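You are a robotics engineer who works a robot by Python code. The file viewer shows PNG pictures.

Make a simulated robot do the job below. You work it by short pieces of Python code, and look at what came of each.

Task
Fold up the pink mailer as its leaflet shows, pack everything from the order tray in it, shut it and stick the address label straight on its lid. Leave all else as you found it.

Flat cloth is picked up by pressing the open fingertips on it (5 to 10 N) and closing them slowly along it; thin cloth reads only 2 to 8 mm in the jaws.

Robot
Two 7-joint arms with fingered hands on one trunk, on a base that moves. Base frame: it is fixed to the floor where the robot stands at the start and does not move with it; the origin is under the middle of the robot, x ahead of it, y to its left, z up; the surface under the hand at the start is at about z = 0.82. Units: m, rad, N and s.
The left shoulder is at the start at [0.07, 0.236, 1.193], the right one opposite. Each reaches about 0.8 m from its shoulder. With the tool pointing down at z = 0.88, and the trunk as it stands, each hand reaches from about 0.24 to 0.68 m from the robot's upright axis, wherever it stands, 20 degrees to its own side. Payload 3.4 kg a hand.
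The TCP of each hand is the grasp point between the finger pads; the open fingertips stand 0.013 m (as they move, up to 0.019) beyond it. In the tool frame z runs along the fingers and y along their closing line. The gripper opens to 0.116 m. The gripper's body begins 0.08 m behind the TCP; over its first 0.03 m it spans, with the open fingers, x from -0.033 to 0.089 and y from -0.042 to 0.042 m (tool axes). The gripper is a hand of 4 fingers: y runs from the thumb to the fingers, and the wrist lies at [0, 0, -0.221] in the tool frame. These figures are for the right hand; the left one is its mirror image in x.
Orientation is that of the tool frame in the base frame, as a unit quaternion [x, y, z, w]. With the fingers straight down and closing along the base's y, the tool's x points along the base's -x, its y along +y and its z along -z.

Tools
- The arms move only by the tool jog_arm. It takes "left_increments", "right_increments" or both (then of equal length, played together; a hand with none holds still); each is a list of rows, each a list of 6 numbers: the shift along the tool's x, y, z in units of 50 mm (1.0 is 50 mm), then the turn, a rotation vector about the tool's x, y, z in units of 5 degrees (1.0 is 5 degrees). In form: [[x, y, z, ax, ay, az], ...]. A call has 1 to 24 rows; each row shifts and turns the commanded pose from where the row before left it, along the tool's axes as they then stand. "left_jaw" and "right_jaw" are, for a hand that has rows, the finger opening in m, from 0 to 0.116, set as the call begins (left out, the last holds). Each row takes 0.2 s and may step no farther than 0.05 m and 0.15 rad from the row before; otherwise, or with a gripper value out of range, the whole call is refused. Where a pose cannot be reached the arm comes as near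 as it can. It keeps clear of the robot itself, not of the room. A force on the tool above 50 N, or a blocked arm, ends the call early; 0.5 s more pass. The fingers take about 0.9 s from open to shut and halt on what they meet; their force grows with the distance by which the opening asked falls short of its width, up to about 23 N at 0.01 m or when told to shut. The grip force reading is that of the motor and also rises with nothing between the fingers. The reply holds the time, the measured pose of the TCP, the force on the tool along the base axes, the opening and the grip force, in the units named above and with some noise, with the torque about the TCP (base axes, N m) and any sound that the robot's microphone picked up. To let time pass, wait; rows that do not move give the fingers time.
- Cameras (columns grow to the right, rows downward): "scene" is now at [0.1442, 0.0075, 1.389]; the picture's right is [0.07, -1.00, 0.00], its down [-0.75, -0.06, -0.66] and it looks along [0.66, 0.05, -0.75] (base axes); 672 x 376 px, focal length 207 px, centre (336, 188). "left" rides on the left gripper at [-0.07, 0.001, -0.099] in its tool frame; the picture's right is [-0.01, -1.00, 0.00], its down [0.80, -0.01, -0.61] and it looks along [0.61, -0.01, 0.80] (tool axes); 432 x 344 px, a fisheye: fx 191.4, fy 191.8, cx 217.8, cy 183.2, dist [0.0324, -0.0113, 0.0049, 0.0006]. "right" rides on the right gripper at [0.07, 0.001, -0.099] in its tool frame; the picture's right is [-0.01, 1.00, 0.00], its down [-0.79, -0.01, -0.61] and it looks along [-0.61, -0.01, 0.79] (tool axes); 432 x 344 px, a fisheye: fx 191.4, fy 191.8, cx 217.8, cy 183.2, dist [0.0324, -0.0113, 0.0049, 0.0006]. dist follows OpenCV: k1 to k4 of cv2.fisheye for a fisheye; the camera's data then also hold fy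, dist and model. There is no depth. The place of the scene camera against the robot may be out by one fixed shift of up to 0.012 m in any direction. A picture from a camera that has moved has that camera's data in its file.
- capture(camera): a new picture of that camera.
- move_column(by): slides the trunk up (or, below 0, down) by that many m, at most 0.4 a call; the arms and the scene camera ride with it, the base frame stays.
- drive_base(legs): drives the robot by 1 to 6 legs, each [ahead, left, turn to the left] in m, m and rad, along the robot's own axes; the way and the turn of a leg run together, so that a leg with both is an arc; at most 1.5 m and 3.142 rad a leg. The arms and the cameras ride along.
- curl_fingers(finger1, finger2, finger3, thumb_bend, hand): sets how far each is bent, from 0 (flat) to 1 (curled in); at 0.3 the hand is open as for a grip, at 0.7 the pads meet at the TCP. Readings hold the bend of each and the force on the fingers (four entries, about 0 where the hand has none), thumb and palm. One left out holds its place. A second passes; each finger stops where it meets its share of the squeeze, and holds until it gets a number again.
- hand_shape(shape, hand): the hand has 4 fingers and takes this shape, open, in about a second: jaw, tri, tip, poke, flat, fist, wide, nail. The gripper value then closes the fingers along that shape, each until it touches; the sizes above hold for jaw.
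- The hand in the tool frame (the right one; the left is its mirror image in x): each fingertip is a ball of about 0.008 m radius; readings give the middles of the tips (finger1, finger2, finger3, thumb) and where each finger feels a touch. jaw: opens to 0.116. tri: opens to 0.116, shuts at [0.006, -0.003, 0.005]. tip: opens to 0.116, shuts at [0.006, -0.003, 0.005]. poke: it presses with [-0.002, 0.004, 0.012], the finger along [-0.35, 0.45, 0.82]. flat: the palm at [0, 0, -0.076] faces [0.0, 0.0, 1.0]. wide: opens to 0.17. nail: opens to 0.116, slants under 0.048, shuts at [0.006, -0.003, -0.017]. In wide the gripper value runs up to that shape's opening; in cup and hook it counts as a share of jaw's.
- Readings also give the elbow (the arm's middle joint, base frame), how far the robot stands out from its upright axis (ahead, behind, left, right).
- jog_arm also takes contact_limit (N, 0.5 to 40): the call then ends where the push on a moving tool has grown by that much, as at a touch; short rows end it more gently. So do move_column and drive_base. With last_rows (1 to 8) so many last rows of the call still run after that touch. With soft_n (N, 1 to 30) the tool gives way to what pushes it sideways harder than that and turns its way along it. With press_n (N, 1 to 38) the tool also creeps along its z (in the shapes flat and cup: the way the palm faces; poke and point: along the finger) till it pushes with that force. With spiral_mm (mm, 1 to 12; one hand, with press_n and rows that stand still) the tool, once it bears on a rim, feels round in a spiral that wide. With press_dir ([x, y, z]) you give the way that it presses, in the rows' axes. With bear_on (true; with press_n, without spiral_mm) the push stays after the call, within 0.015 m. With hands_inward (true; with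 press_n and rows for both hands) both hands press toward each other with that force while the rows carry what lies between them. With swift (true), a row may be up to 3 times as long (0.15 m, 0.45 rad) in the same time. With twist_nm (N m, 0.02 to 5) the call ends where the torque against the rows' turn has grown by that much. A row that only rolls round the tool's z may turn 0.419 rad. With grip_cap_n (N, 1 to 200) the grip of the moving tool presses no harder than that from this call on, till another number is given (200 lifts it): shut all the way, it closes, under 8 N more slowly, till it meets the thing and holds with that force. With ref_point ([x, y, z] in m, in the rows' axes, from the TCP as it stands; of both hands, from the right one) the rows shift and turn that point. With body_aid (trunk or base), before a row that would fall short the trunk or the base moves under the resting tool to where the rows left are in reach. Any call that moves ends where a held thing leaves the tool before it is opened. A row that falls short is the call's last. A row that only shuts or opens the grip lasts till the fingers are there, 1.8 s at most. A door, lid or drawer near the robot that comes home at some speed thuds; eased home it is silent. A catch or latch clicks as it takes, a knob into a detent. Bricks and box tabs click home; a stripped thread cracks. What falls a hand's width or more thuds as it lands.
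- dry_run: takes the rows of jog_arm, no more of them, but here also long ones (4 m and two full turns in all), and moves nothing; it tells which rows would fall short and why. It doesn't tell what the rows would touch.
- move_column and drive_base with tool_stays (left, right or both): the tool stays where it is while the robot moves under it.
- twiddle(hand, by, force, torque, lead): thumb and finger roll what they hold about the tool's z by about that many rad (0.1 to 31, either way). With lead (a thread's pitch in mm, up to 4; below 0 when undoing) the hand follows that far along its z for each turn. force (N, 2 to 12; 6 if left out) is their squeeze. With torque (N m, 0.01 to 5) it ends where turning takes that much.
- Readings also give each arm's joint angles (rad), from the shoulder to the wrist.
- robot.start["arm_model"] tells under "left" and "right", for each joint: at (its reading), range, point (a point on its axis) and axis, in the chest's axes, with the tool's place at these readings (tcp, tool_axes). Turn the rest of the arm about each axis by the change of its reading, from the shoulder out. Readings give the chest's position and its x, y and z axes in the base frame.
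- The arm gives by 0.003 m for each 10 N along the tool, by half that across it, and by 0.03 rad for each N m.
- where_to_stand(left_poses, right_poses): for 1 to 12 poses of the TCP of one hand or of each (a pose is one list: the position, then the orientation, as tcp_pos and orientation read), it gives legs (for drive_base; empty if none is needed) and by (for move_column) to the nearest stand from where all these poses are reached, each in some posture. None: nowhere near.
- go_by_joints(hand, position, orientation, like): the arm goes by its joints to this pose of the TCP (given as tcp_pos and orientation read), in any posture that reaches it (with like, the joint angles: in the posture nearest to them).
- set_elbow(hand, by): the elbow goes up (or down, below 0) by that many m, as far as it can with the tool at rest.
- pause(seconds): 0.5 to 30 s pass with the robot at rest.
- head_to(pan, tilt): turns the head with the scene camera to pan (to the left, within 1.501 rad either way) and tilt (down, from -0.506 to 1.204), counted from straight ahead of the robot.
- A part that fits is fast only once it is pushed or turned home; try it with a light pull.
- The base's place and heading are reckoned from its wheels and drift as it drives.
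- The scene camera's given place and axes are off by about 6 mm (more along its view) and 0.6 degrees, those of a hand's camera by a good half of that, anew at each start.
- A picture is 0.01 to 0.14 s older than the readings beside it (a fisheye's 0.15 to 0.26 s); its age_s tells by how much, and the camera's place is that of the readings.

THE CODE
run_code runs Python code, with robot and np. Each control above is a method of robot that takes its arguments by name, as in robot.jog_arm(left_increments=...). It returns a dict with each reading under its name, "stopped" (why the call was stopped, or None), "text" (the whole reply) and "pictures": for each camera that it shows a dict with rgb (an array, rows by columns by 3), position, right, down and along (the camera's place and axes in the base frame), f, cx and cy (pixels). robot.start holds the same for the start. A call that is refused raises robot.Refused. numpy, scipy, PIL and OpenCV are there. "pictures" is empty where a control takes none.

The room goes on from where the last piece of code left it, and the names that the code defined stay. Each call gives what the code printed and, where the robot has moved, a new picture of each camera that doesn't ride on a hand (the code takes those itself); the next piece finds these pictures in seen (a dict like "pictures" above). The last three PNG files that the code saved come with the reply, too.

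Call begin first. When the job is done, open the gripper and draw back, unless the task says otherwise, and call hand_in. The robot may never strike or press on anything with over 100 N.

Request:
begin()

```text
The code runs in /workdir/runs/start0.
clock: 0.0
left_tcp_pos: [0.4556, 0.2627, 1.1147]
left_orientation: [0.001, 1.0, -0.001, -0.001]
left_ft_force: [0.4, -0.6, -0.2]
left_moment: [-0.03, 0.0, 0.03]
left_grip_width: 0.1161
left_grip_force: 0.0
left_shape: jaw
left_bend: [0.3, 0.3, 0.3, 0.3]
left_finger forces: [0.0, 0.0, 0.0, 0.0, 0.1, 0.1]
left_fingertips: [[-0.0191, 0.0658, 0.0054], [0.0186, 0.0657, 0.0048], [0.0189, -0.0663, 0.0051], [-0.0195, -0.0655, 0.0046]]
left_joint angles: [1.63, 0.979, -1.197, 1.778, -1.445, 1.974, -0.74]
left_elbow: [0.2444, 0.4476, 1.2125]
right_tcp_pos: [0.5564, -0.1213, 1.0897]
right_orientation: [0.001, 1.0, 0.001, 0.0]
right_ft_force: [-0.1, -0.3, -0.1]
right_moment: [0.01, 0.02, 0.01]
right_grip_width: 0.1158
right_grip_force: 0.0
right_shape: jaw
right_bend: [0.3, 0.3, 0.3, 0.3]
right_finger forces: [0.0, 0.1, 0.1, 0.0, 0.1, 0.1]
right_fingertips: [[0.0199, 0.0656, 0.005], [-0.0188, 0.0664, 0.0057], [-0.0186, -0.0656, 0.0052], [0.0185, -0.0655, 0.0038]]
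right_joint angles: [1.583, 0.365, -1.182, 1.197, -1.714, 1.936, 2.379]
right_elbow: [0.3358, -0.3091, 1.2068]
trunk travel left (down, up): [-0.7, 0.24]
robot x, y, heading: [-0.001, 0.0012, 0.001]
stands out: [0.606, 0.263, 0.521, 0.384]
chest position: [0.0044, 0.0015, 1.193]
chest axes: [[1.0, 0.0, -0.0032], [0.0, 1.0, -0.0007], [0.0032, 0.0007, 1.0]]
head pan, tilt: [0.073, 0.848]
at 0 s; pictures: scene
```

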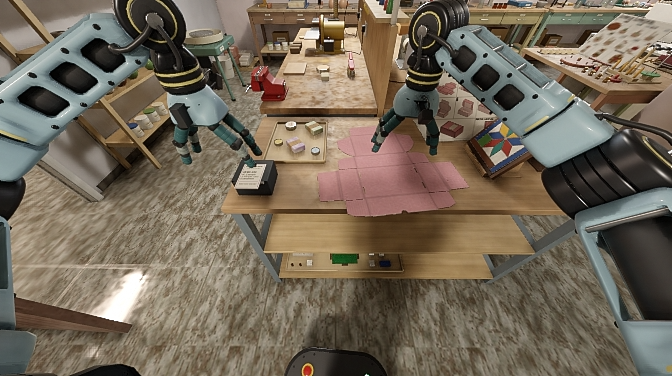

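```python
from PIL import Image
import cv2
def save(pic,name,scale=2,crop=None):
    a=pic['rgb'] if isinstance(pic,dict) else pic
    im=Image.fromarray(np.asarray(a).astype(np.uint8))
    if crop: im=im.crop(crop)
    im=im.resize((int(im.width*scale),int(im.height*scale)),Image.LANCZOS)
    im.save(name)
print(robot.start.keys())
print(robot.start['arm_model'])
r=robot.capture(camera='left'); print(r['pictures'].keys(), {k:v for k,v in r['pictures']['left'].items() if k!='rgb'})
L=r['pictures']['left']
R=robot.capture(camera='right')['pictures']['right']
S=robot.capture(camera='scene')['pictures']['scene']
print({k:v for k,v in S.items() if k!='rgb'})
save(L,'L.png',2.5);save(R,'R.png',2.5);save(S,'S.png',4,(210,60,560,240))
```

```text
dict_keys(['stopped', 'text', 'clock', 'left_tcp_pos', 'left_orientation', 'left_ft_force', 'left_moment', 'left_grip_width', 'left_grip_force', 'left_shape', 'left_bend', 'left_finger forces', 'left_fingertips', 'left_joint angles', 'left_elbow', 'right_tcp_pos', 'right_orientation', 'right_ft_force', 'right_moment', 'right_grip_width', 'right_grip_force', 'right_shape', 'right_bend', 'right_finger forces', 'right_fingertips', 'right_joint angles', 'right_elbow', 'trunk travel left (down, up)', 'robot x, y, heading', 'stands out', 'chest position', 'chest axes', 'head pan, tilt', 'pictures', 'arm_model'])
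{'left': {'at': [1.62926, 0.98, -1.19677, 1.77779, -1.44566, 1.97432, -0.74054], 'range': [[-1.15192, 2.96706], [-0.40143, 2.56563], [-2.56563, 2.56563], [0.03491, 2.51327], [-2.86234, 2.86234], [-2.00713, 2.00713], [-3.00197, 3.00197]], 'point': [[0.0662, 0.1684, 0.0004], [0.0662, 0.2353, 0.0005], [0.1118, 0.3034, 0.0033], [0.2397, 0.4476, 0.0218], [0.3198, 0.4019, 0.0637], [0.4475, 0.2619, 0.1454], [0.4479, 0.2619, 0.0904]], 'axis': [[0.0, -1.0, -0.0007], [-0.0617, -0.0007, 0.9981], [-0.556, -0.8305, -0.0349], [0.3602, -0.2029, -0.9105], [-0.6188, 0.6784, -0.396], [0.7376, 0.6753, 0.0042], [-0.0055, -0.0002, 1.0]], 'slides': [False, False, False, False, False, False, False], 'tcp': [0.4488, 0.262, -0.076], 'tool_axes': [[-1.0, -0.0008, -0.0055], [-0.0008, 1.0, 0.0002], [0.0055, 0.0002, -1.0]]}, 'right': {'at': [1.58214, 0.36547, -1.18229, 1.19747, -1.71304, 1.93627, 2.37923], 'range': [[-1.15192, 2.96706], [-0.40143, 2.56563], [-2.56563, 2.56563], [0.03491, 2.51327], [-2.86234, 2.86234], [-2.00713, 2.00713], [-3.00197, 3.00197]], 'point': [[0.0662, -0.17, 0.0002], [0.0662, -0.2369, 0.0002], [0.1428, -0.2662, 0.0012], [0.3309, -0.3099, 0.0148], [0.4149, -0.263, 0.0464], [0.5477, -0.1238, 0.1212], [0.5481, -0.1238, 0.0662]], 'axis': [[0.0, -1.0, -0.0007], [0.0146, 0.0007, -0.9999], [0.9339, -0.3574, 0.0134], [-0.1488, -0.3544, 0.9232], [0.6435, 0.6742, 0.3625], [-0.7222, 0.6917, -0.0045], [0.0071, 0.0009, -1.0]], 'slides': [False, False, False, False, False, False, False], 'tcp': [0.5493, -0.1236, -0.1002], 'tool_axes': [[-1.0, 0.0014, -0.0071], [0.0014, 1.0, 0.0009], [0.0071, 0.0009, -1.0]]}}
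dict_keys(['left']) {'position': array([0.5271, 0.2633, 1.213 ]), 'right': array([ 0.0106, -1.    ,  0.0017]), 'down': array([-0.7944, -0.0074,  0.6074]), 'along': array([-0.6073, -0.0078, -0.7944]), 'f': 191.4, 'cx': 217.8, 'cy': 183.2, 'fy': 191.8, 'dist': array([ 0.0324, -0.0113,  0.0049,  0.0006]), 'model': 'fisheye', 'age_s': 0.172}
{'position': array([0.1442, 0.0075, 1.389 ]), 'right': array([ 7.330e-02, -9.973e-01,  4.000e-04]), 'down': array([-0.7506, -0.0554, -0.6584]), 'along': array([ 0.6566,  0.0479, -0.7527]), 'f': 206.6, 'cx': 336.0, 'cy': 188.0, 'age_s': 0.129}
at 0 s; pictures: L.png, R.png, S.png
```

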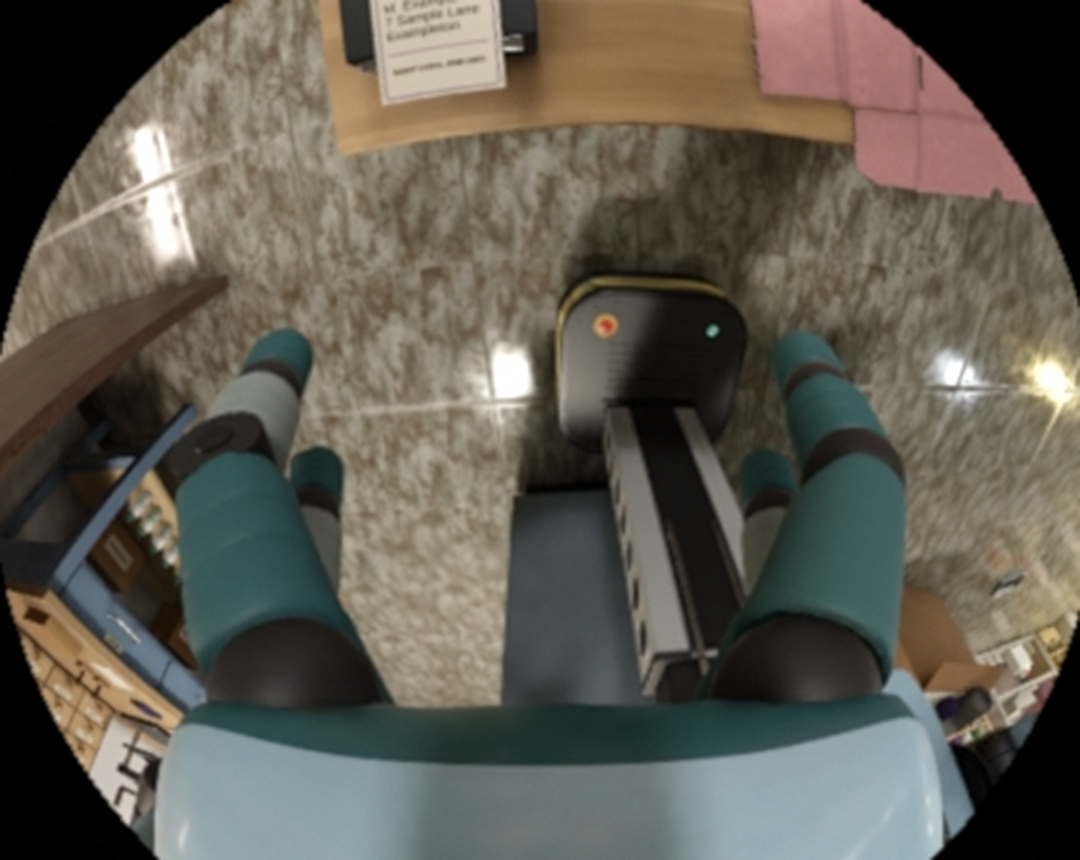

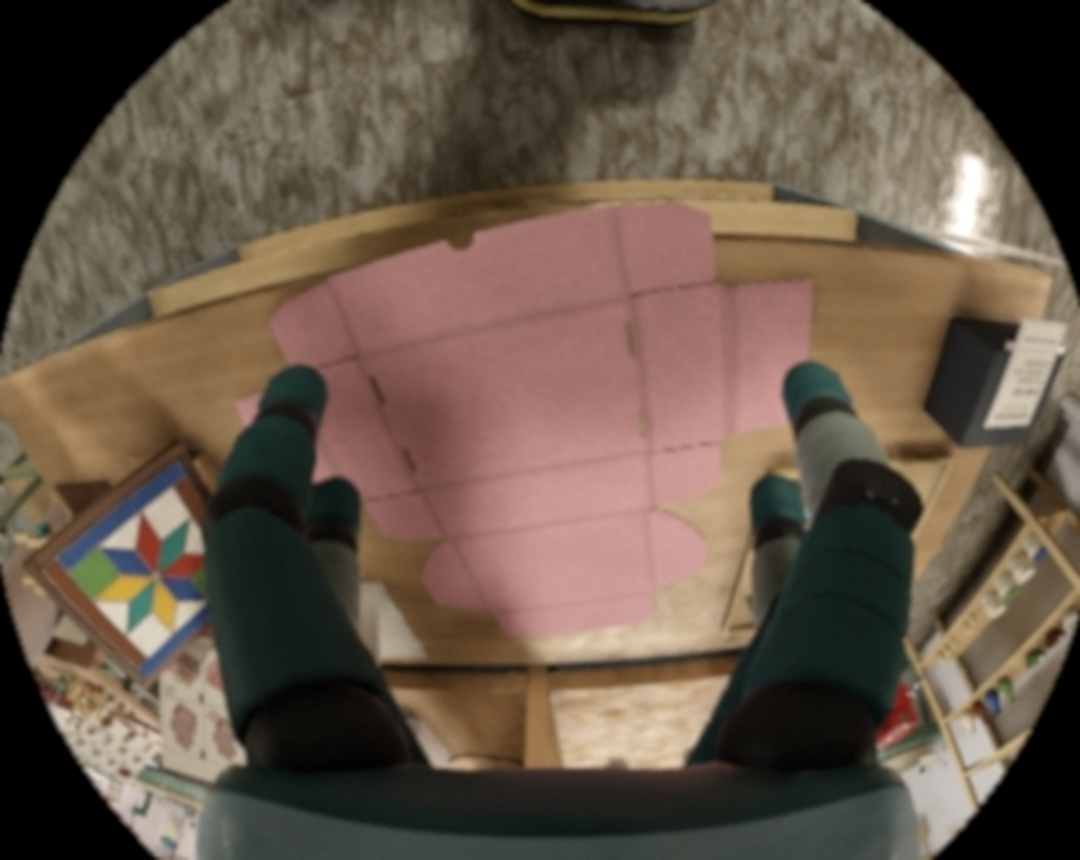

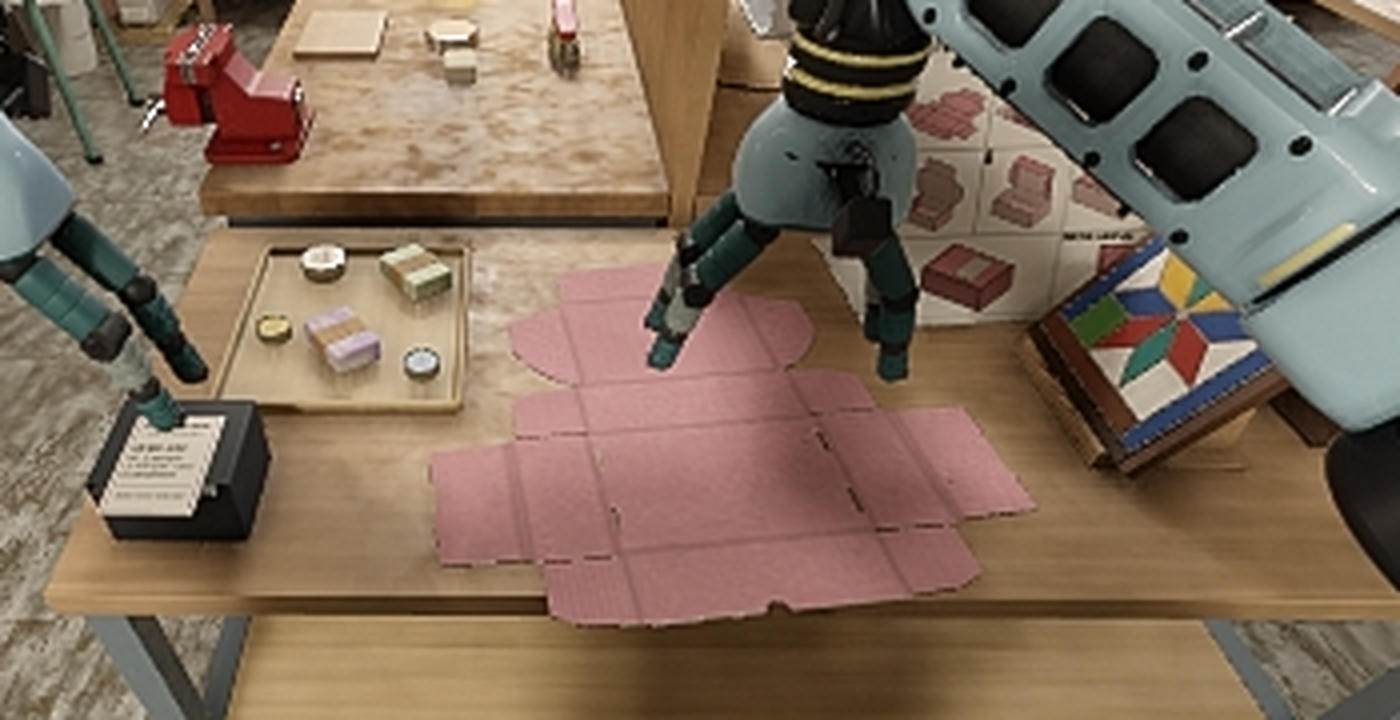

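```python
from scipy.spatial.transform import Rotation as Rot
np.set_printoptions(precision=4,suppress=True,linewidth=160)
ST={'r':robot.start}
def upd(r):
    if 'left_tcp_pos' in r: ST['r']=r
    return r
def pose(h):
    r=ST['r']; return np.array(r[h+'_tcp_pos']), Rot.from_quat(r[h+'_orientation'])
def ray(pic,u,v):
    if pic.get('model')=='fisheye':
        K=np.array([[pic['f'],0,pic['cx']],[0,pic['fy'],pic['cy']],[0,0,1]])
        xd=(u-pic['cx'])/pic['f']; yd=(v-pic['cy'])/pic['fy']
        td=np.hypot(xd,yd); t=td; k=pic['dist']
        for i in range(20):
            f=t*(1+k[0]*t**2+k[1]*t**4+k[2]*t**6+k[3]*t**8)-td
            df=1+3*k[0]*t**2+5*k[1]*t**4+7*k[2]*t**6+9*k[3]*t**8
            t-=f/df
        s=np.sin(t)/max(td,1e-9)
        d=np.array([xd*s,yd*s,np.cos(t)])
    else:
        d=np.array([(u-pic['cx'])/pic['f'],(v-pic['cy'])/pic['f'],1.])
    w=d[0]*np.array(pic['right'])+d[1]*np.array(pic['down'])+d[2]*np.array(pic['along'])
    return w/np.linalg.norm(w)
def bp(pic,u,v,z=0.82):
    d=ray(pic,u,v); p=np.array(pic['position']); return p+d*(z-p[2])/d[2]
def proj(pic,P):
    P=np.asarray(P,float); d=P-np.array(pic['position'])
    x=d@np.array(pic['right']); y=d@np.array(pic['down']); z=d@np.array(pic['along'])
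    if pic.get('model')=='fisheye':
        r=np.hypot(x,y); t=np.arctan2(r,z); k=pic['dist']
        td=t*(1+k[0]*t**2+k[1]*t**4+k[2]*t**6+k[3]*t**8)
        s=td/np.maximum(r,1e-9)
        return np.stack([pic['cx']+pic['f']*x*s, pic['cy']+pic['fy']*y*s],-1)
    return np.stack([pic['cx']+pic['f']*x/z, pic['cy']+pic['f']*y/z],-1)
def tri(obs):
    A=np.zeros((3,3));b=np.zeros(3)
    for pic,u,v in obs:
        d=ray(pic,u,v);M=np.eye(3)-np.outer(d,d);A+=M;b+=M@np.array(pic['position'])
    p=np.linalg.solve(A,b)
    return p,[np.linalg.norm(np.cross(p-np.array(pic['position']),ray(pic,u,v))) for pic,u,v in obs]
def ortho(pic,x0,x1,y0,y1,z=0.82,res=0.0007,name=None,grid=0.05):
    xs=np.arange(x1,x0,-res); ys=np.arange(y1,y0,-res)
    X,Y=np.meshgrid(xs,ys,indexing='ij'); P=np.stack([X,Y,np.full_like(X,z)],-1)
    uv=proj(pic,P).astype(np.float32)
    im=cv2.remap(np.asarray(pic['rgb']).astype(np.uint8),uv[...,0],uv[...,1],cv2.INTER_CUBIC)
    im=np.ascontiguousarray(im)
    if grid:
        ov=im.copy()
        for gx in np.arange(np.ceil(x0/grid)*grid,x1,grid):
            i=int(round((x1-gx)/res)); cv2.line(ov,(0,i),(im.shape[1],i),(0,255,255),1); cv2.putText(im,'%.2f'%gx,(2,i-2),0,0.45,(255,255,0),1);cv2.putText(ov,'%.2f'%gx,(2,i-2),0,0.45,(255,255,0),1)
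        for gy in np.arange(np.ceil(y0/grid)*grid,y1,grid):
            j=int(round((y1-gy)/res)); cv2.line(ov,(j,0),(j,im.shape[0]),(0,255,255),1); cv2.putText(im,'%.2f'%gy,(j+2,12),0,0.45,(255,255,0),1);cv2.putText(ov,'%.2f'%gy,(j+2,12),0,0.45,(255,255,0),1)
        im=cv2.addWeighted(im,0.7,ov,0.3,0)
    if name: Image.fromarray(im).save(name)
    return im
def cap(c):
    return robot.capture(camera=c)['pictures'][c]
ortho(S,0.38,1.05,-0.55,0.48,name='O.png',res=0.0008)
ortho(R,0.38,1.05,-0.55,0.48,name='O2.png',res=0.0008)
```

```text
at 0 s; pictures: O.png, O2.png
```

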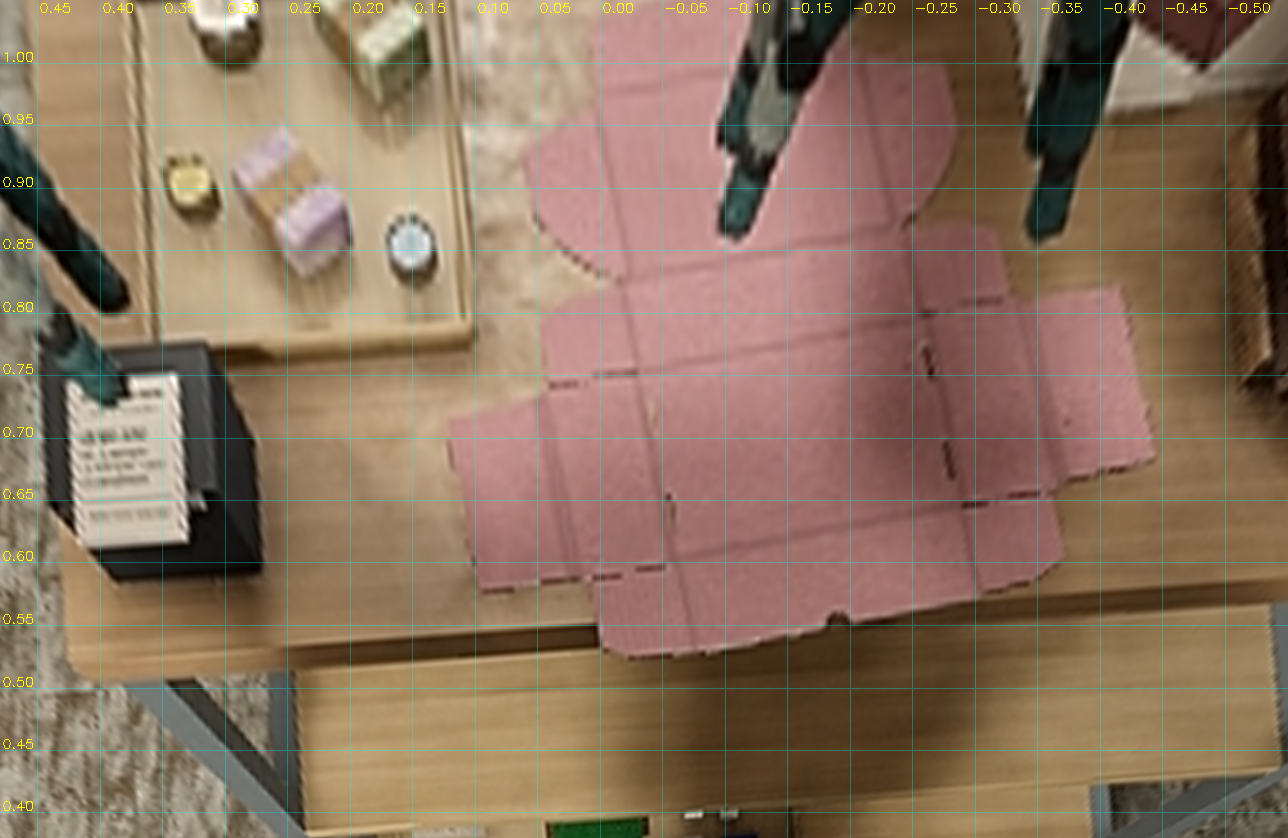

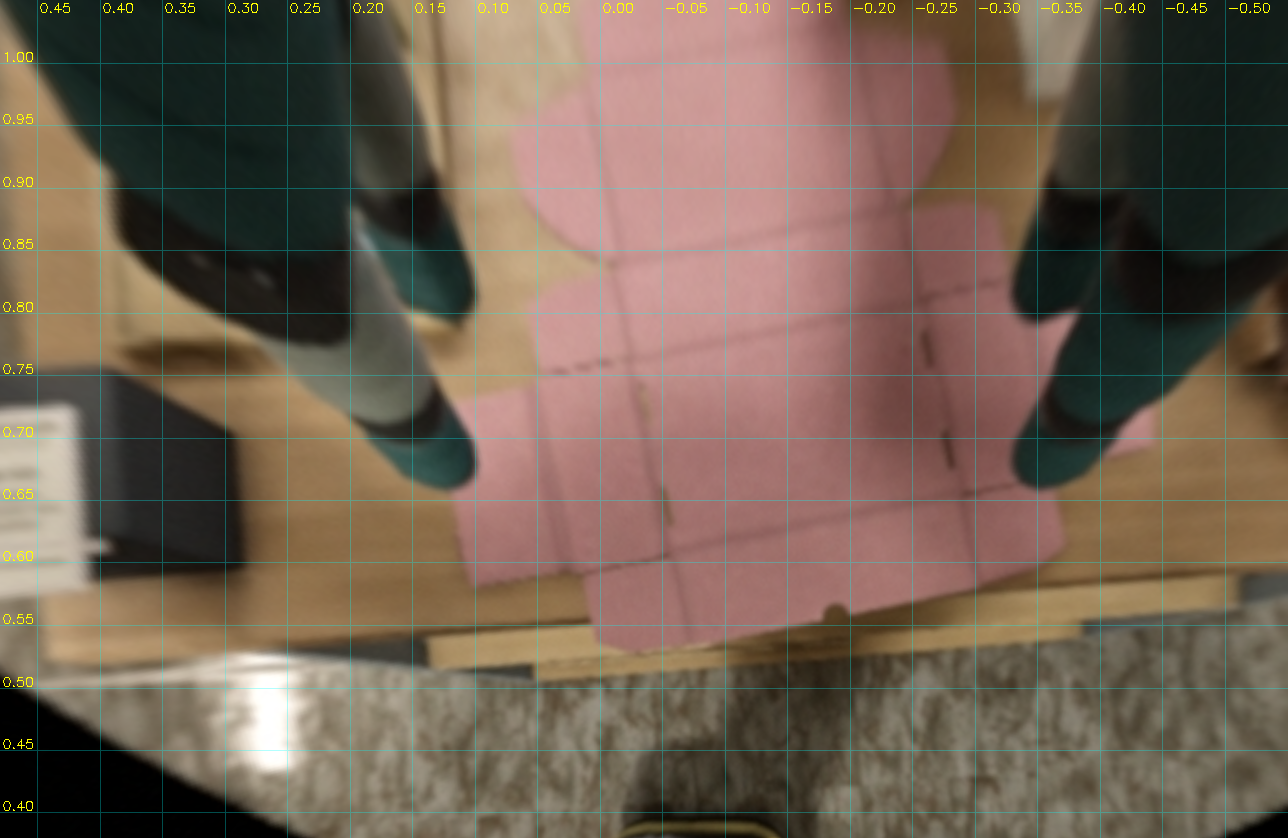

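```python
def RT(z,y):
    z=np.array(z,float);z/=np.linalg.norm(z);y=np.array(y,float);y=y-z*(y@z);y/=np.linalg.norm(y)
    return Rot.from_matrix(np.stack([np.cross(y,z),y,z],1))
def RZ(d): return Rot.from_euler('z',d,degrees=True)
def RX(d): return Rot.from_euler('x',d,degrees=True)
def RY(d): return Rot.from_euler('y',d,degrees=True)
DOWN=RT([0,0,-1],[0,1,0])
def mkrows(p,R,wps,step=0.04,astep=0.13,n=None):
    rows=[]
    for (q,Q) in wps:
        q=np.array(p if q is None else q,float); Q=R if Q is None else Q
        rv=(R.inv()*Q).as_rotvec()
        k=n or max(1,int(np.ceil(max(np.linalg.norm(q-p)/step,np.linalg.norm(rv)/astep)-1e-9)))
        p0=p.copy();R0=R
        for i in range(1,k+1):
            pi=p0+(q-p0)*i/k; Ri=R0*Rot.from_rotvec(rv*i/k)
            rows.append(list(R.inv().apply(pi-p)/0.05)+list((R.inv()*Ri).as_rotvec()/np.radians(5)))
            p,R=pi,Ri
    return [[float(x) for x in r] for r in rows]
def brief(r,hs=('left','right')):
    s='t=%.1f '%r['clock']
    if r.get('stopped'): s+='STOPPED: %s '%r['stopped']
    for h in hs:
        R=Rot.from_quat(r[h+'_orientation']).as_matrix()
        s+='\n %s p=%s z=%s y=%s F=%s w=%.4f gf=%.1f ff=%s'%(h[0].upper(),np.array(r[h+'_tcp_pos']),R[:,2].round(2),R[:,1].round(2),np.array(r[h+'_ft_force']),r[h+'_grip_width'],r[h+'_grip_force'],r[h+'_finger forces'])
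    known=('clock','left_','right_','trunk travel','robot x','stands out','chest ','head pan','at ')
    for l in r['text'].split('\n'):
        if l.strip() and not l.startswith(known): s+='\n  >> '+l
    print(s)
def path(h,wps,jaw=None,step=0.04,astep=0.13,hold=0,quiet=False,n=None,**kw):
    p,R=pose(h); rows=mkrows(p,R,wps,step,astep,n)+[[0.]*6]*hold
    for i in range(0,len(rows),24):
        a={h+'_increments':rows[i:i+24]}
        if jaw is not None: a[h+'_jaw']=jaw
        r=upd(robot.jog_arm(**a,**kw))
        if r['stopped']: break
    if not quiet or r['stopped']: brief(r,(h,))
    return r
def mv(h,p=None,R=None,**kw): return path(h,[(p,R)],**kw)
def rel(h,d,**kw): return mv(h,pose(h)[0]+np.array(d),None,**kw)
def dry(h,wps):
    p,R=pose(h); rows=mkrows(p,R,wps,step=10,astep=10)
    r=robot.dry_run(**{h+'_increments':rows}); print(r['text'][:900]); return r
def jaw(h,w,n=5,**kw):
    r=upd(robot.jog_arm(**{h+'_increments':[[0.]*6]*n,h+'_jaw':w},**kw)); brief(r,(h,)); return r
r=mv('right',[0.45,-0.05,1.15],None)
r=upd(robot.head_to(pan=-0.45,tilt=0.5))
S=cap('scene'); save(S,'S.png',6,(260,110,440,240))
```

```text
t=2.0 
 R p=[ 0.4486 -0.0509  1.1504] z=[ 0.  0. -1.] y=[0. 1. 0.] F=[-0.8 -0.3  0.4] w=0.1158 gf=0.2 ff=[0.0, 0.1, 0.1, 0.0, 0.1, 0.0]
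  >> right joints allow a turn about the tool's z of: [0.175, -5.76]
at 3 s; pictures: scene, S.png
```

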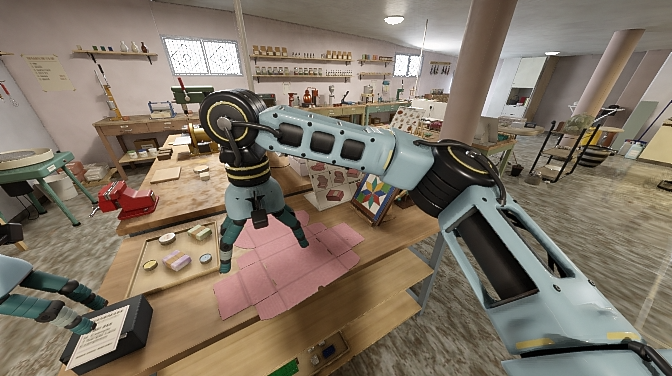

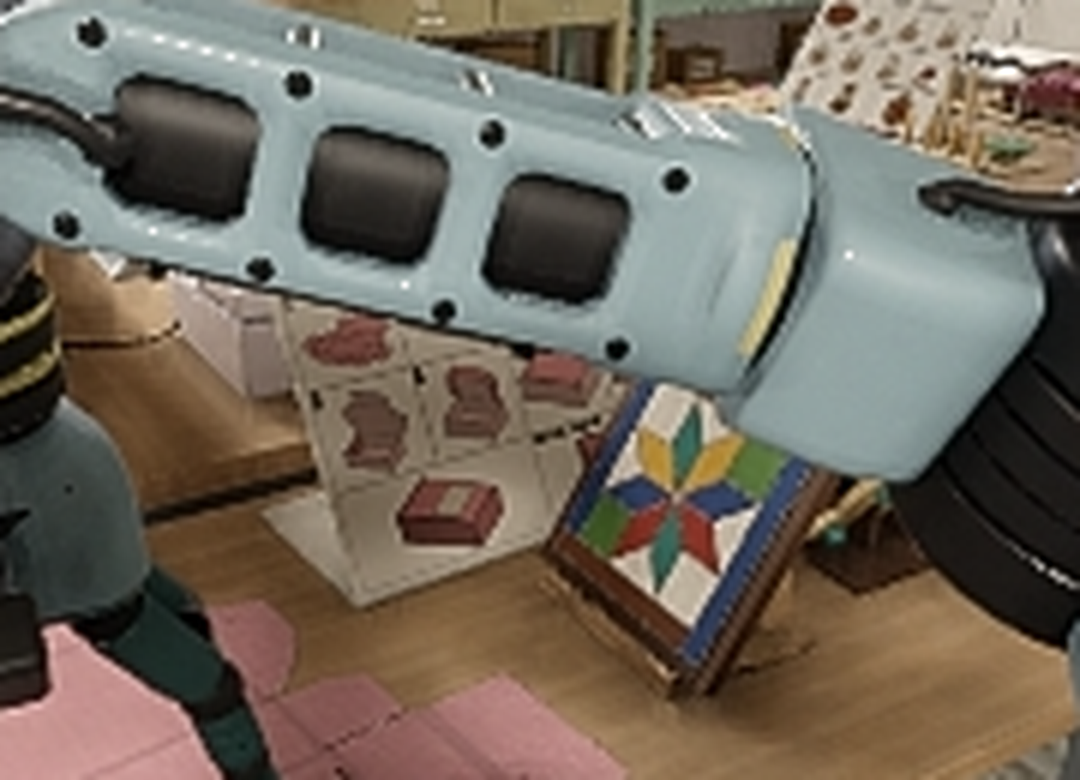

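```python
S0=robot.start['pictures']['scene']
# base front edge in left cam & scene cam
print(tri([(L,645/2.5,277/2.5),(S0,336,348)]))
for z in (0.2,0.25,0.3,0.35):
    print(z,bp(L,645/2.5,277/2.5,z),bp(S0,336,348,z),bp(R,610/2.5,22/2.5,z), bp(L,557/2.5,340/2.5,z), bp(L,747/2.5,340/2.5,z))
# table legs
print(bp(S0,277,281,0),bp(S0,491,283,0))
print(ST['r']['stands out'])
r=upd(robot.head_to(pan=0,tilt=1.1))
```

```text
(array([0.2196, 0.0153, 0.0951]), [np.float64(0.0032306319376216464), np.float64(0.0032306319376216256)])
0.2 [0.2468 0.041  0.2   ] [0.2151 0.0122 0.2   ] [ 0.244  -0.0007  0.2   ] [0.0907 0.2285 0.2   ] [ 0.1119 -0.2274  0.2   ]
0.25 [0.2607 0.052  0.25  ] [0.2121 0.012  0.25  ] [ 0.2562 -0.0068  0.25  ] [0.1122 0.2302 0.25  ] [ 0.1323 -0.2032  0.25  ]
0.3 [0.2745 0.063  0.3   ] [0.2091 0.0118 0.3   ] [ 0.2685 -0.0129  0.3   ] [0.1338 0.2319 0.3   ] [ 0.1528 -0.179   0.3   ]
0.35 [0.2883 0.0739 0.35  ] [0.2062 0.0116 0.35  ] [ 0.2807 -0.0191  0.35  ] [0.1553 0.2336 0.35  ] [ 0.1733 -0.1548  0.35  ]
[0.5384 0.4149 0.    ] [ 0.6266 -0.9479  0.    ]
[0.552, 0.263, 0.521, 0.379]
at 5 s; pictures: scene
```

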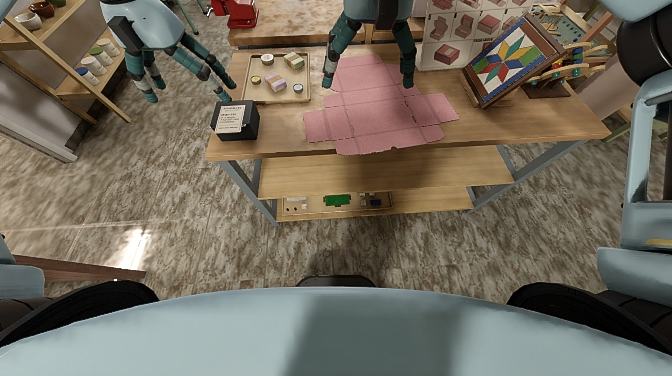

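```python
r=upd(robot.head_to(pan=0,tilt=0.9))
r=upd(robot.drive_base(legs=[[0.2,-0.14,0]])); brief(r); print(r['robot x, y, heading'])
Rl=RZ(-15)*RT([0.57,0,-0.82],[0,1,0])
dry('right',[([0.8,-0.40,1.09],Rl)])
```

```text
t=8.2 
 L p=[0.6575 0.1231 1.1129] z=[-0. -0. -1.] y=[ 0.  1. -0.] F=[ 0.4  1.4 -0.6] w=0.1161 gf=0.1 ff=[0.0, 0.0, 0.1, 0.1, 0.0, 0.1]
 R p=[ 0.6483 -0.192   1.1489] z=[-0.  0. -1.] y=[ 0.  1. -0.] F=[ 0.3 -0.7  0.4] w=0.1158 gf=0.0 ff=[0.0, 0.1, 0.1, 0.1, 0.0, 0.1]
[0.2005, -0.1382, -0.002]
every row is in reach
right fingertips at the last pose, as now bent (base frame): [[0.805, -0.333, 1.076], [0.836, -0.341, 1.097], [0.801, -0.468, 1.098], [0.771, -0.46, 1.076]]
at 8 s; pictures: scene
```

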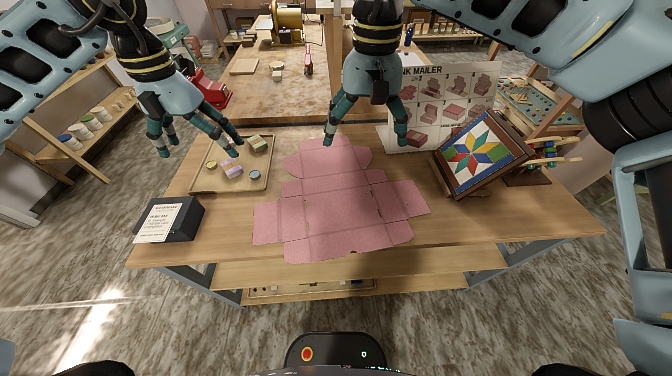

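```python
save(seen['scene'],'S.png',8,(380,50,520,165))
print(bp(seen['scene'],388,153),bp(seen['scene'],440,149))
r=mv('right',[0.8,-0.42,1.09],Rl)
R=cap('right'); save(np.rot90(R['rgb'],2),'R.png',3)
```

```text
[ 0.9598 -0.3495  0.82  ] [ 0.9828 -0.5647  0.82  ]
t=11.2 
 R p=[ 0.8008 -0.4191  1.0891] z=[ 0.55 -0.15 -0.82] y=[ 0.26  0.97 -0.  ] F=[-0.2 -0.4 -0.5] w=0.1158 gf=0.1 ff=[0.0, 0.0, 0.0, 0.1, 0.0, 0.0]
  >> right joints allow a turn about the tool's z of: [0.349, -5.585]
at 11 s; pictures: scene, S.png, R.png
```

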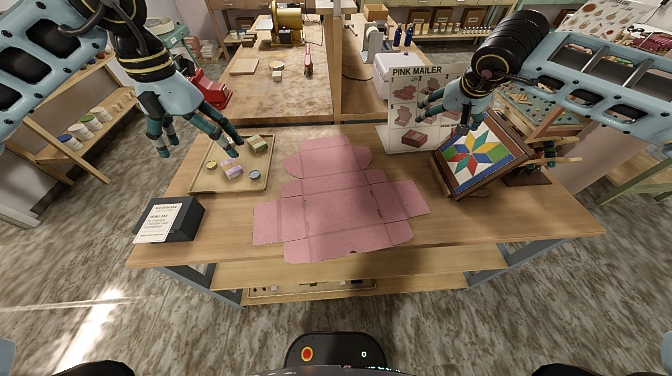

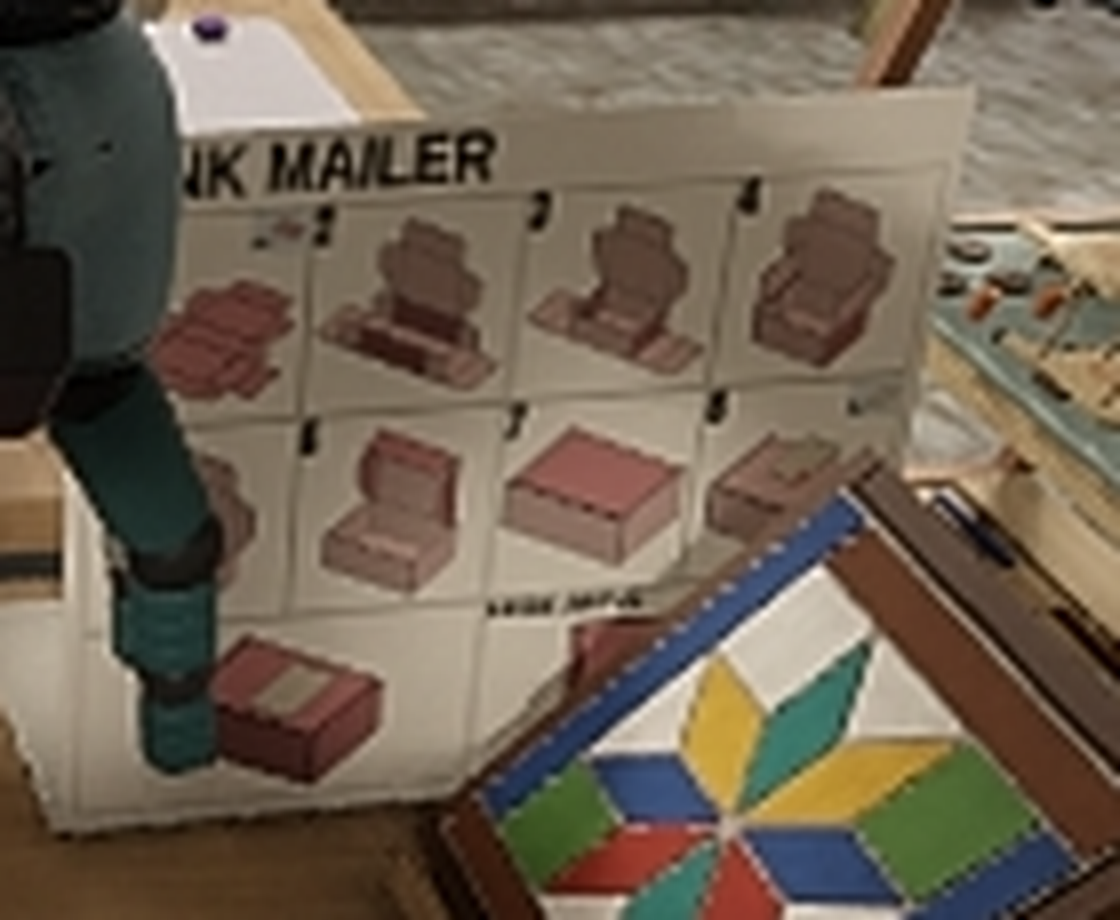

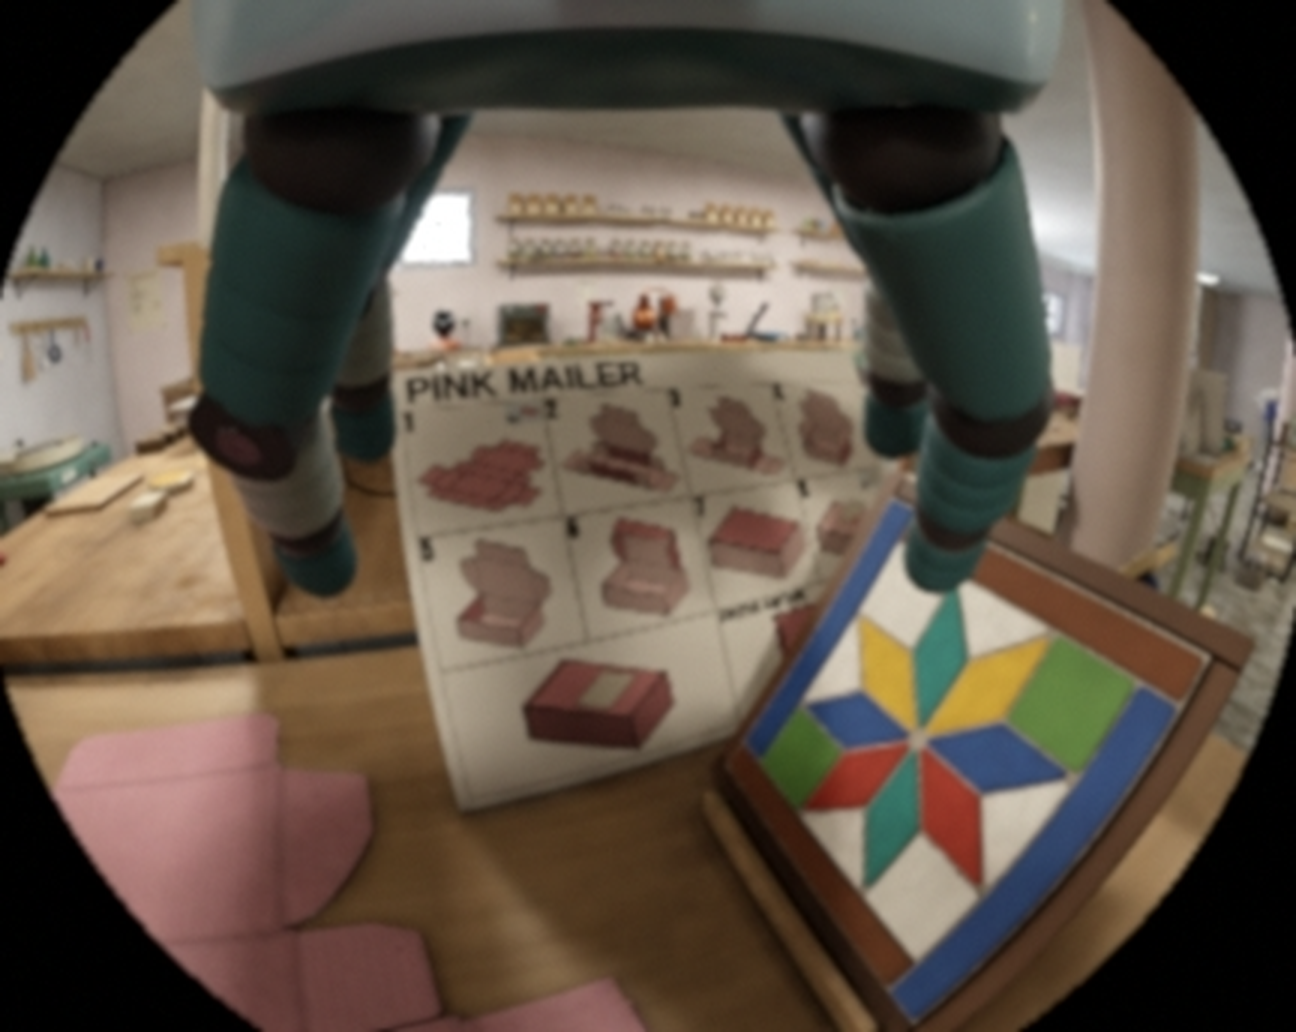

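```python
S=seen['scene']
def Rp(u,v,s=3): return (431-(u/s-0.5+0.5/s)),(343-(v/s-0.5+0.5/s))
Sb=cap('scene')
print('BL',tri([(R,*Rp(463,810)),(S,388,153.5)]))
print('TL',tri([(R,*Rp(390,365)),(S,391,67)]))
print('mosaic top',tri([(R,*Rp(903,478)),(S,380+872/8,50+452/8)]))
print('mosaic left',tri([(R,*Rp(712,770)),(S,380+438/8,50+818/8)]))
print('8',tri([(R,*Rp(802,490)),(S,380+716/8,50+408/8)]))
print('4',tri([(R,*Rp(778,393)),(S,380+750/8,50+197/8)]))
print('2',tri([(R,*Rp(551,410)),(S,380+324/8,50+228/8)]))
print('6',tri([(R,*Rp(574,530)),(S,380+310/8,50+438/8)]))
print(R['position'])
```

```text
BL (array([ 0.9494, -0.3443,  0.8331]), [np.float64(0.004715031826798238), np.float64(0.004715031826798142)])
TL (array([ 1.0741, -0.3253,  1.0968]), [np.float64(0.0031270030571478825), np.float64(0.0031270030571476292)])
mosaic top (array([ 0.9271, -0.6088,  1.0408]), [np.float64(0.00225378417857251), np.float64(0.0022537841785724684)])
mosaic left (array([ 0.9079, -0.4962,  0.8769]), [np.float64(0.006115470638333686), np.float64(0.006115470638333542)])
8 (array([ 1.0131, -0.5973,  1.0091]), [np.float64(0.0036005384049632274), np.float64(0.0036005384049630756)])
4 (array([ 1.087 , -0.6145,  1.0639]), [np.float64(0.003093550706679967), np.float64(0.003093550706680018)])
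2 (array([ 1.0669, -0.4308,  1.0616]), [np.float64(0.0014317146734605676), np.float64(0.0014317146734606828)])
6 (array([ 1.0256, -0.437 ,  0.9908]), [np.float64(0.0021850275133960223), np.float64(0.0021850275133957786)])
[ 0.6913 -0.3902  1.1325]
at 11 s; pictures: none, as the robot has not moved
```

```python
def undist(pic,f=500,W=1000,H=800,along=None,up=(0,0,1),name=None):
    a=np.array(pic['along'] if along is None else along,float);a/=np.linalg.norm(a)
    rt=np.cross(a,up);rt/=np.linalg.norm(rt);dn=np.cross(a,rt)
    U,V=np.meshgrid(np.arange(W)-W/2,np.arange(H)-H/2)
    P=np.array(pic['position'])+a+U[...,None]/f*rt+V[...,None]/f*dn
    uv=proj(pic,P).astype(np.float32)
    im=cv2.remap(np.asarray(pic['rgb']).astype(np.uint8),uv[...,0],uv[...,1],cv2.INTER_CUBIC)
    if name: Image.fromarray(im).save(name)
    return dict(rgb=im,position=np.array(pic['position']),right=rt,down=dn,along=a,f=f,cx=W/2,cy=H/2)
def capn(c,n=4):
    ps=[cap(c) for i in range(n)]
    p=dict(ps[-1]); p['rgb']=np.mean([q['rgb'].astype(float) for q in ps],0).astype(np.uint8); return p
def sharp(im,s=2.0,a=1.5):
    im=np.asarray(im).astype(float); b=cv2.GaussianBlur(im,(0,0),s); return np.clip(im+a*(im-b),0,255).astype(np.uint8)
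Rl2=RT([0.57,0,-0.82],[0,1,0])
r=mv('right',[0.85,-0.43,1.12],Rl2)
r=mv('right',[0.985,-0.43,1.09],Rl2,contact_limit=3)
R=capn('right'); U=undist(R,f=900,W=1300,H=1000,along=(0.9,0,-0.5)); save(sharp(U['rgb'],4,1.2),'R.png',1)
```

```text
t=12.3 
 R p=[ 0.851  -0.4311  1.1196] z=[ 0.57  0.   -0.82] y=[-0.  1.  0.] F=[-0.2  0.5  0.3] w=0.1158 gf=0.1 ff=[0.0, 0.0, 0.1, 0.1, 0.1, 0.0]
  >> right joints allow a turn about the tool's z of: [0.873, -5.061]
t=17.6 
 R p=[ 0.9693 -0.4305  1.0962] z=[ 0.57  0.   -0.82] y=[-0.  1.  0.] F=[-0.4 -0.3  0. ] w=0.1158 gf=0.1 ff=[0.1, 0.0, 0.0, 0.1, 0.0, 0.1]
  >> right hand out of reach, approached as far as the arm can: row 4 (row 4: the arm is stretched; short by 0.017 m and 0.0 rad)
  >> right joints allow a turn about the tool's z of: [1.396, -4.538]
at 18 s; pictures: scene, R.png
```

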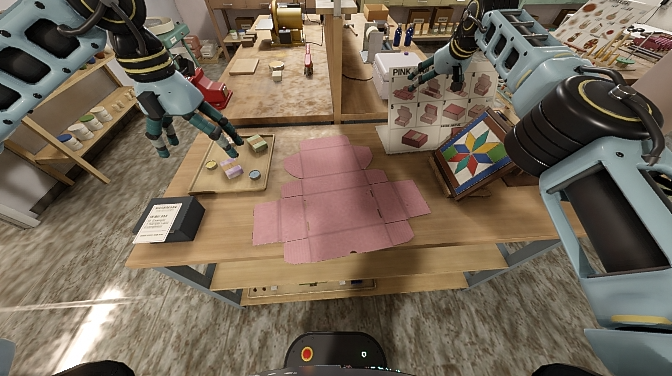

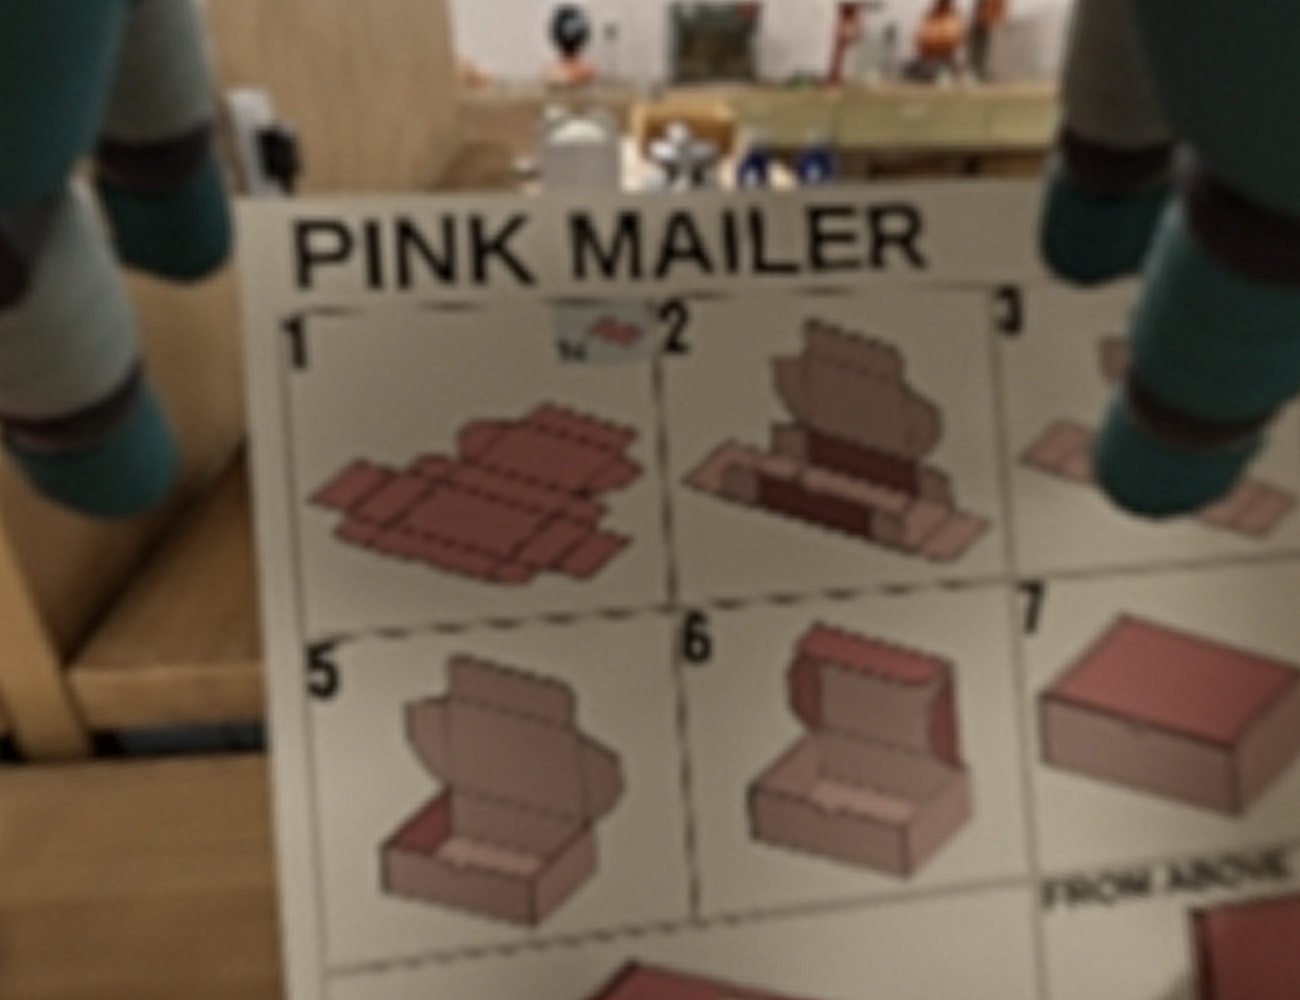

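```python
r=path('right',[([0.95,-0.43,1.125],None),([0.965,-0.57,1.125],None)],contact_limit=3)
R=capn('right'); U=undist(R,f=1000,W=1300,H=1100,along=(0.85,-0.05,-0.55)); save(sharp(U['rgb'],4,1.2),'R.png',1)
r=path('right',[([0.88,-0.40,1.12],None),([0.88,-0.40,1.02],RZ(-30)*RT([0.4,0,-0.9],[0,1,0]))],contact_limit=3)
R=capn('right'); U=undist(R,f=800,W=1300,H=1100,along=(0.75,-0.5,-0.55)); save(sharp(U['rgb'],4,1.2),'R2.png',1)
```

```text
t=22.3 
 R p=[ 0.9552 -0.492   1.1234] z=[ 0.57 -0.   -0.82] y=[0. 1. 0.] F=[ 0.4 -0.2  0.3] w=0.1158 gf=0.1 ff=[0.1, 0.0, 0.0, 0.0, 0.0, 0.0]
  >> right hand out of reach, approached as far as the arm can: row 3 (row 3: the arm is stretched; short by 0.008 m and 0.0 rad)
  >> right joints allow a turn about the tool's z of: [1.571, -4.538]
t=31.5 
 R p=[ 0.8781 -0.3986  1.0221] z=[ 0.35 -0.21 -0.91] y=[ 0.5   0.87 -0.  ] F=[-0.1  0.  -0.5] w=0.1158 gf=0.1 ff=[0.0, 0.0, 0.1, 0.1, 0.1, 0.1]
  >> right joints allow a turn about the tool's z of: [0.349, -5.585]
at 31 s; pictures: scene, R.png, R2.png
```

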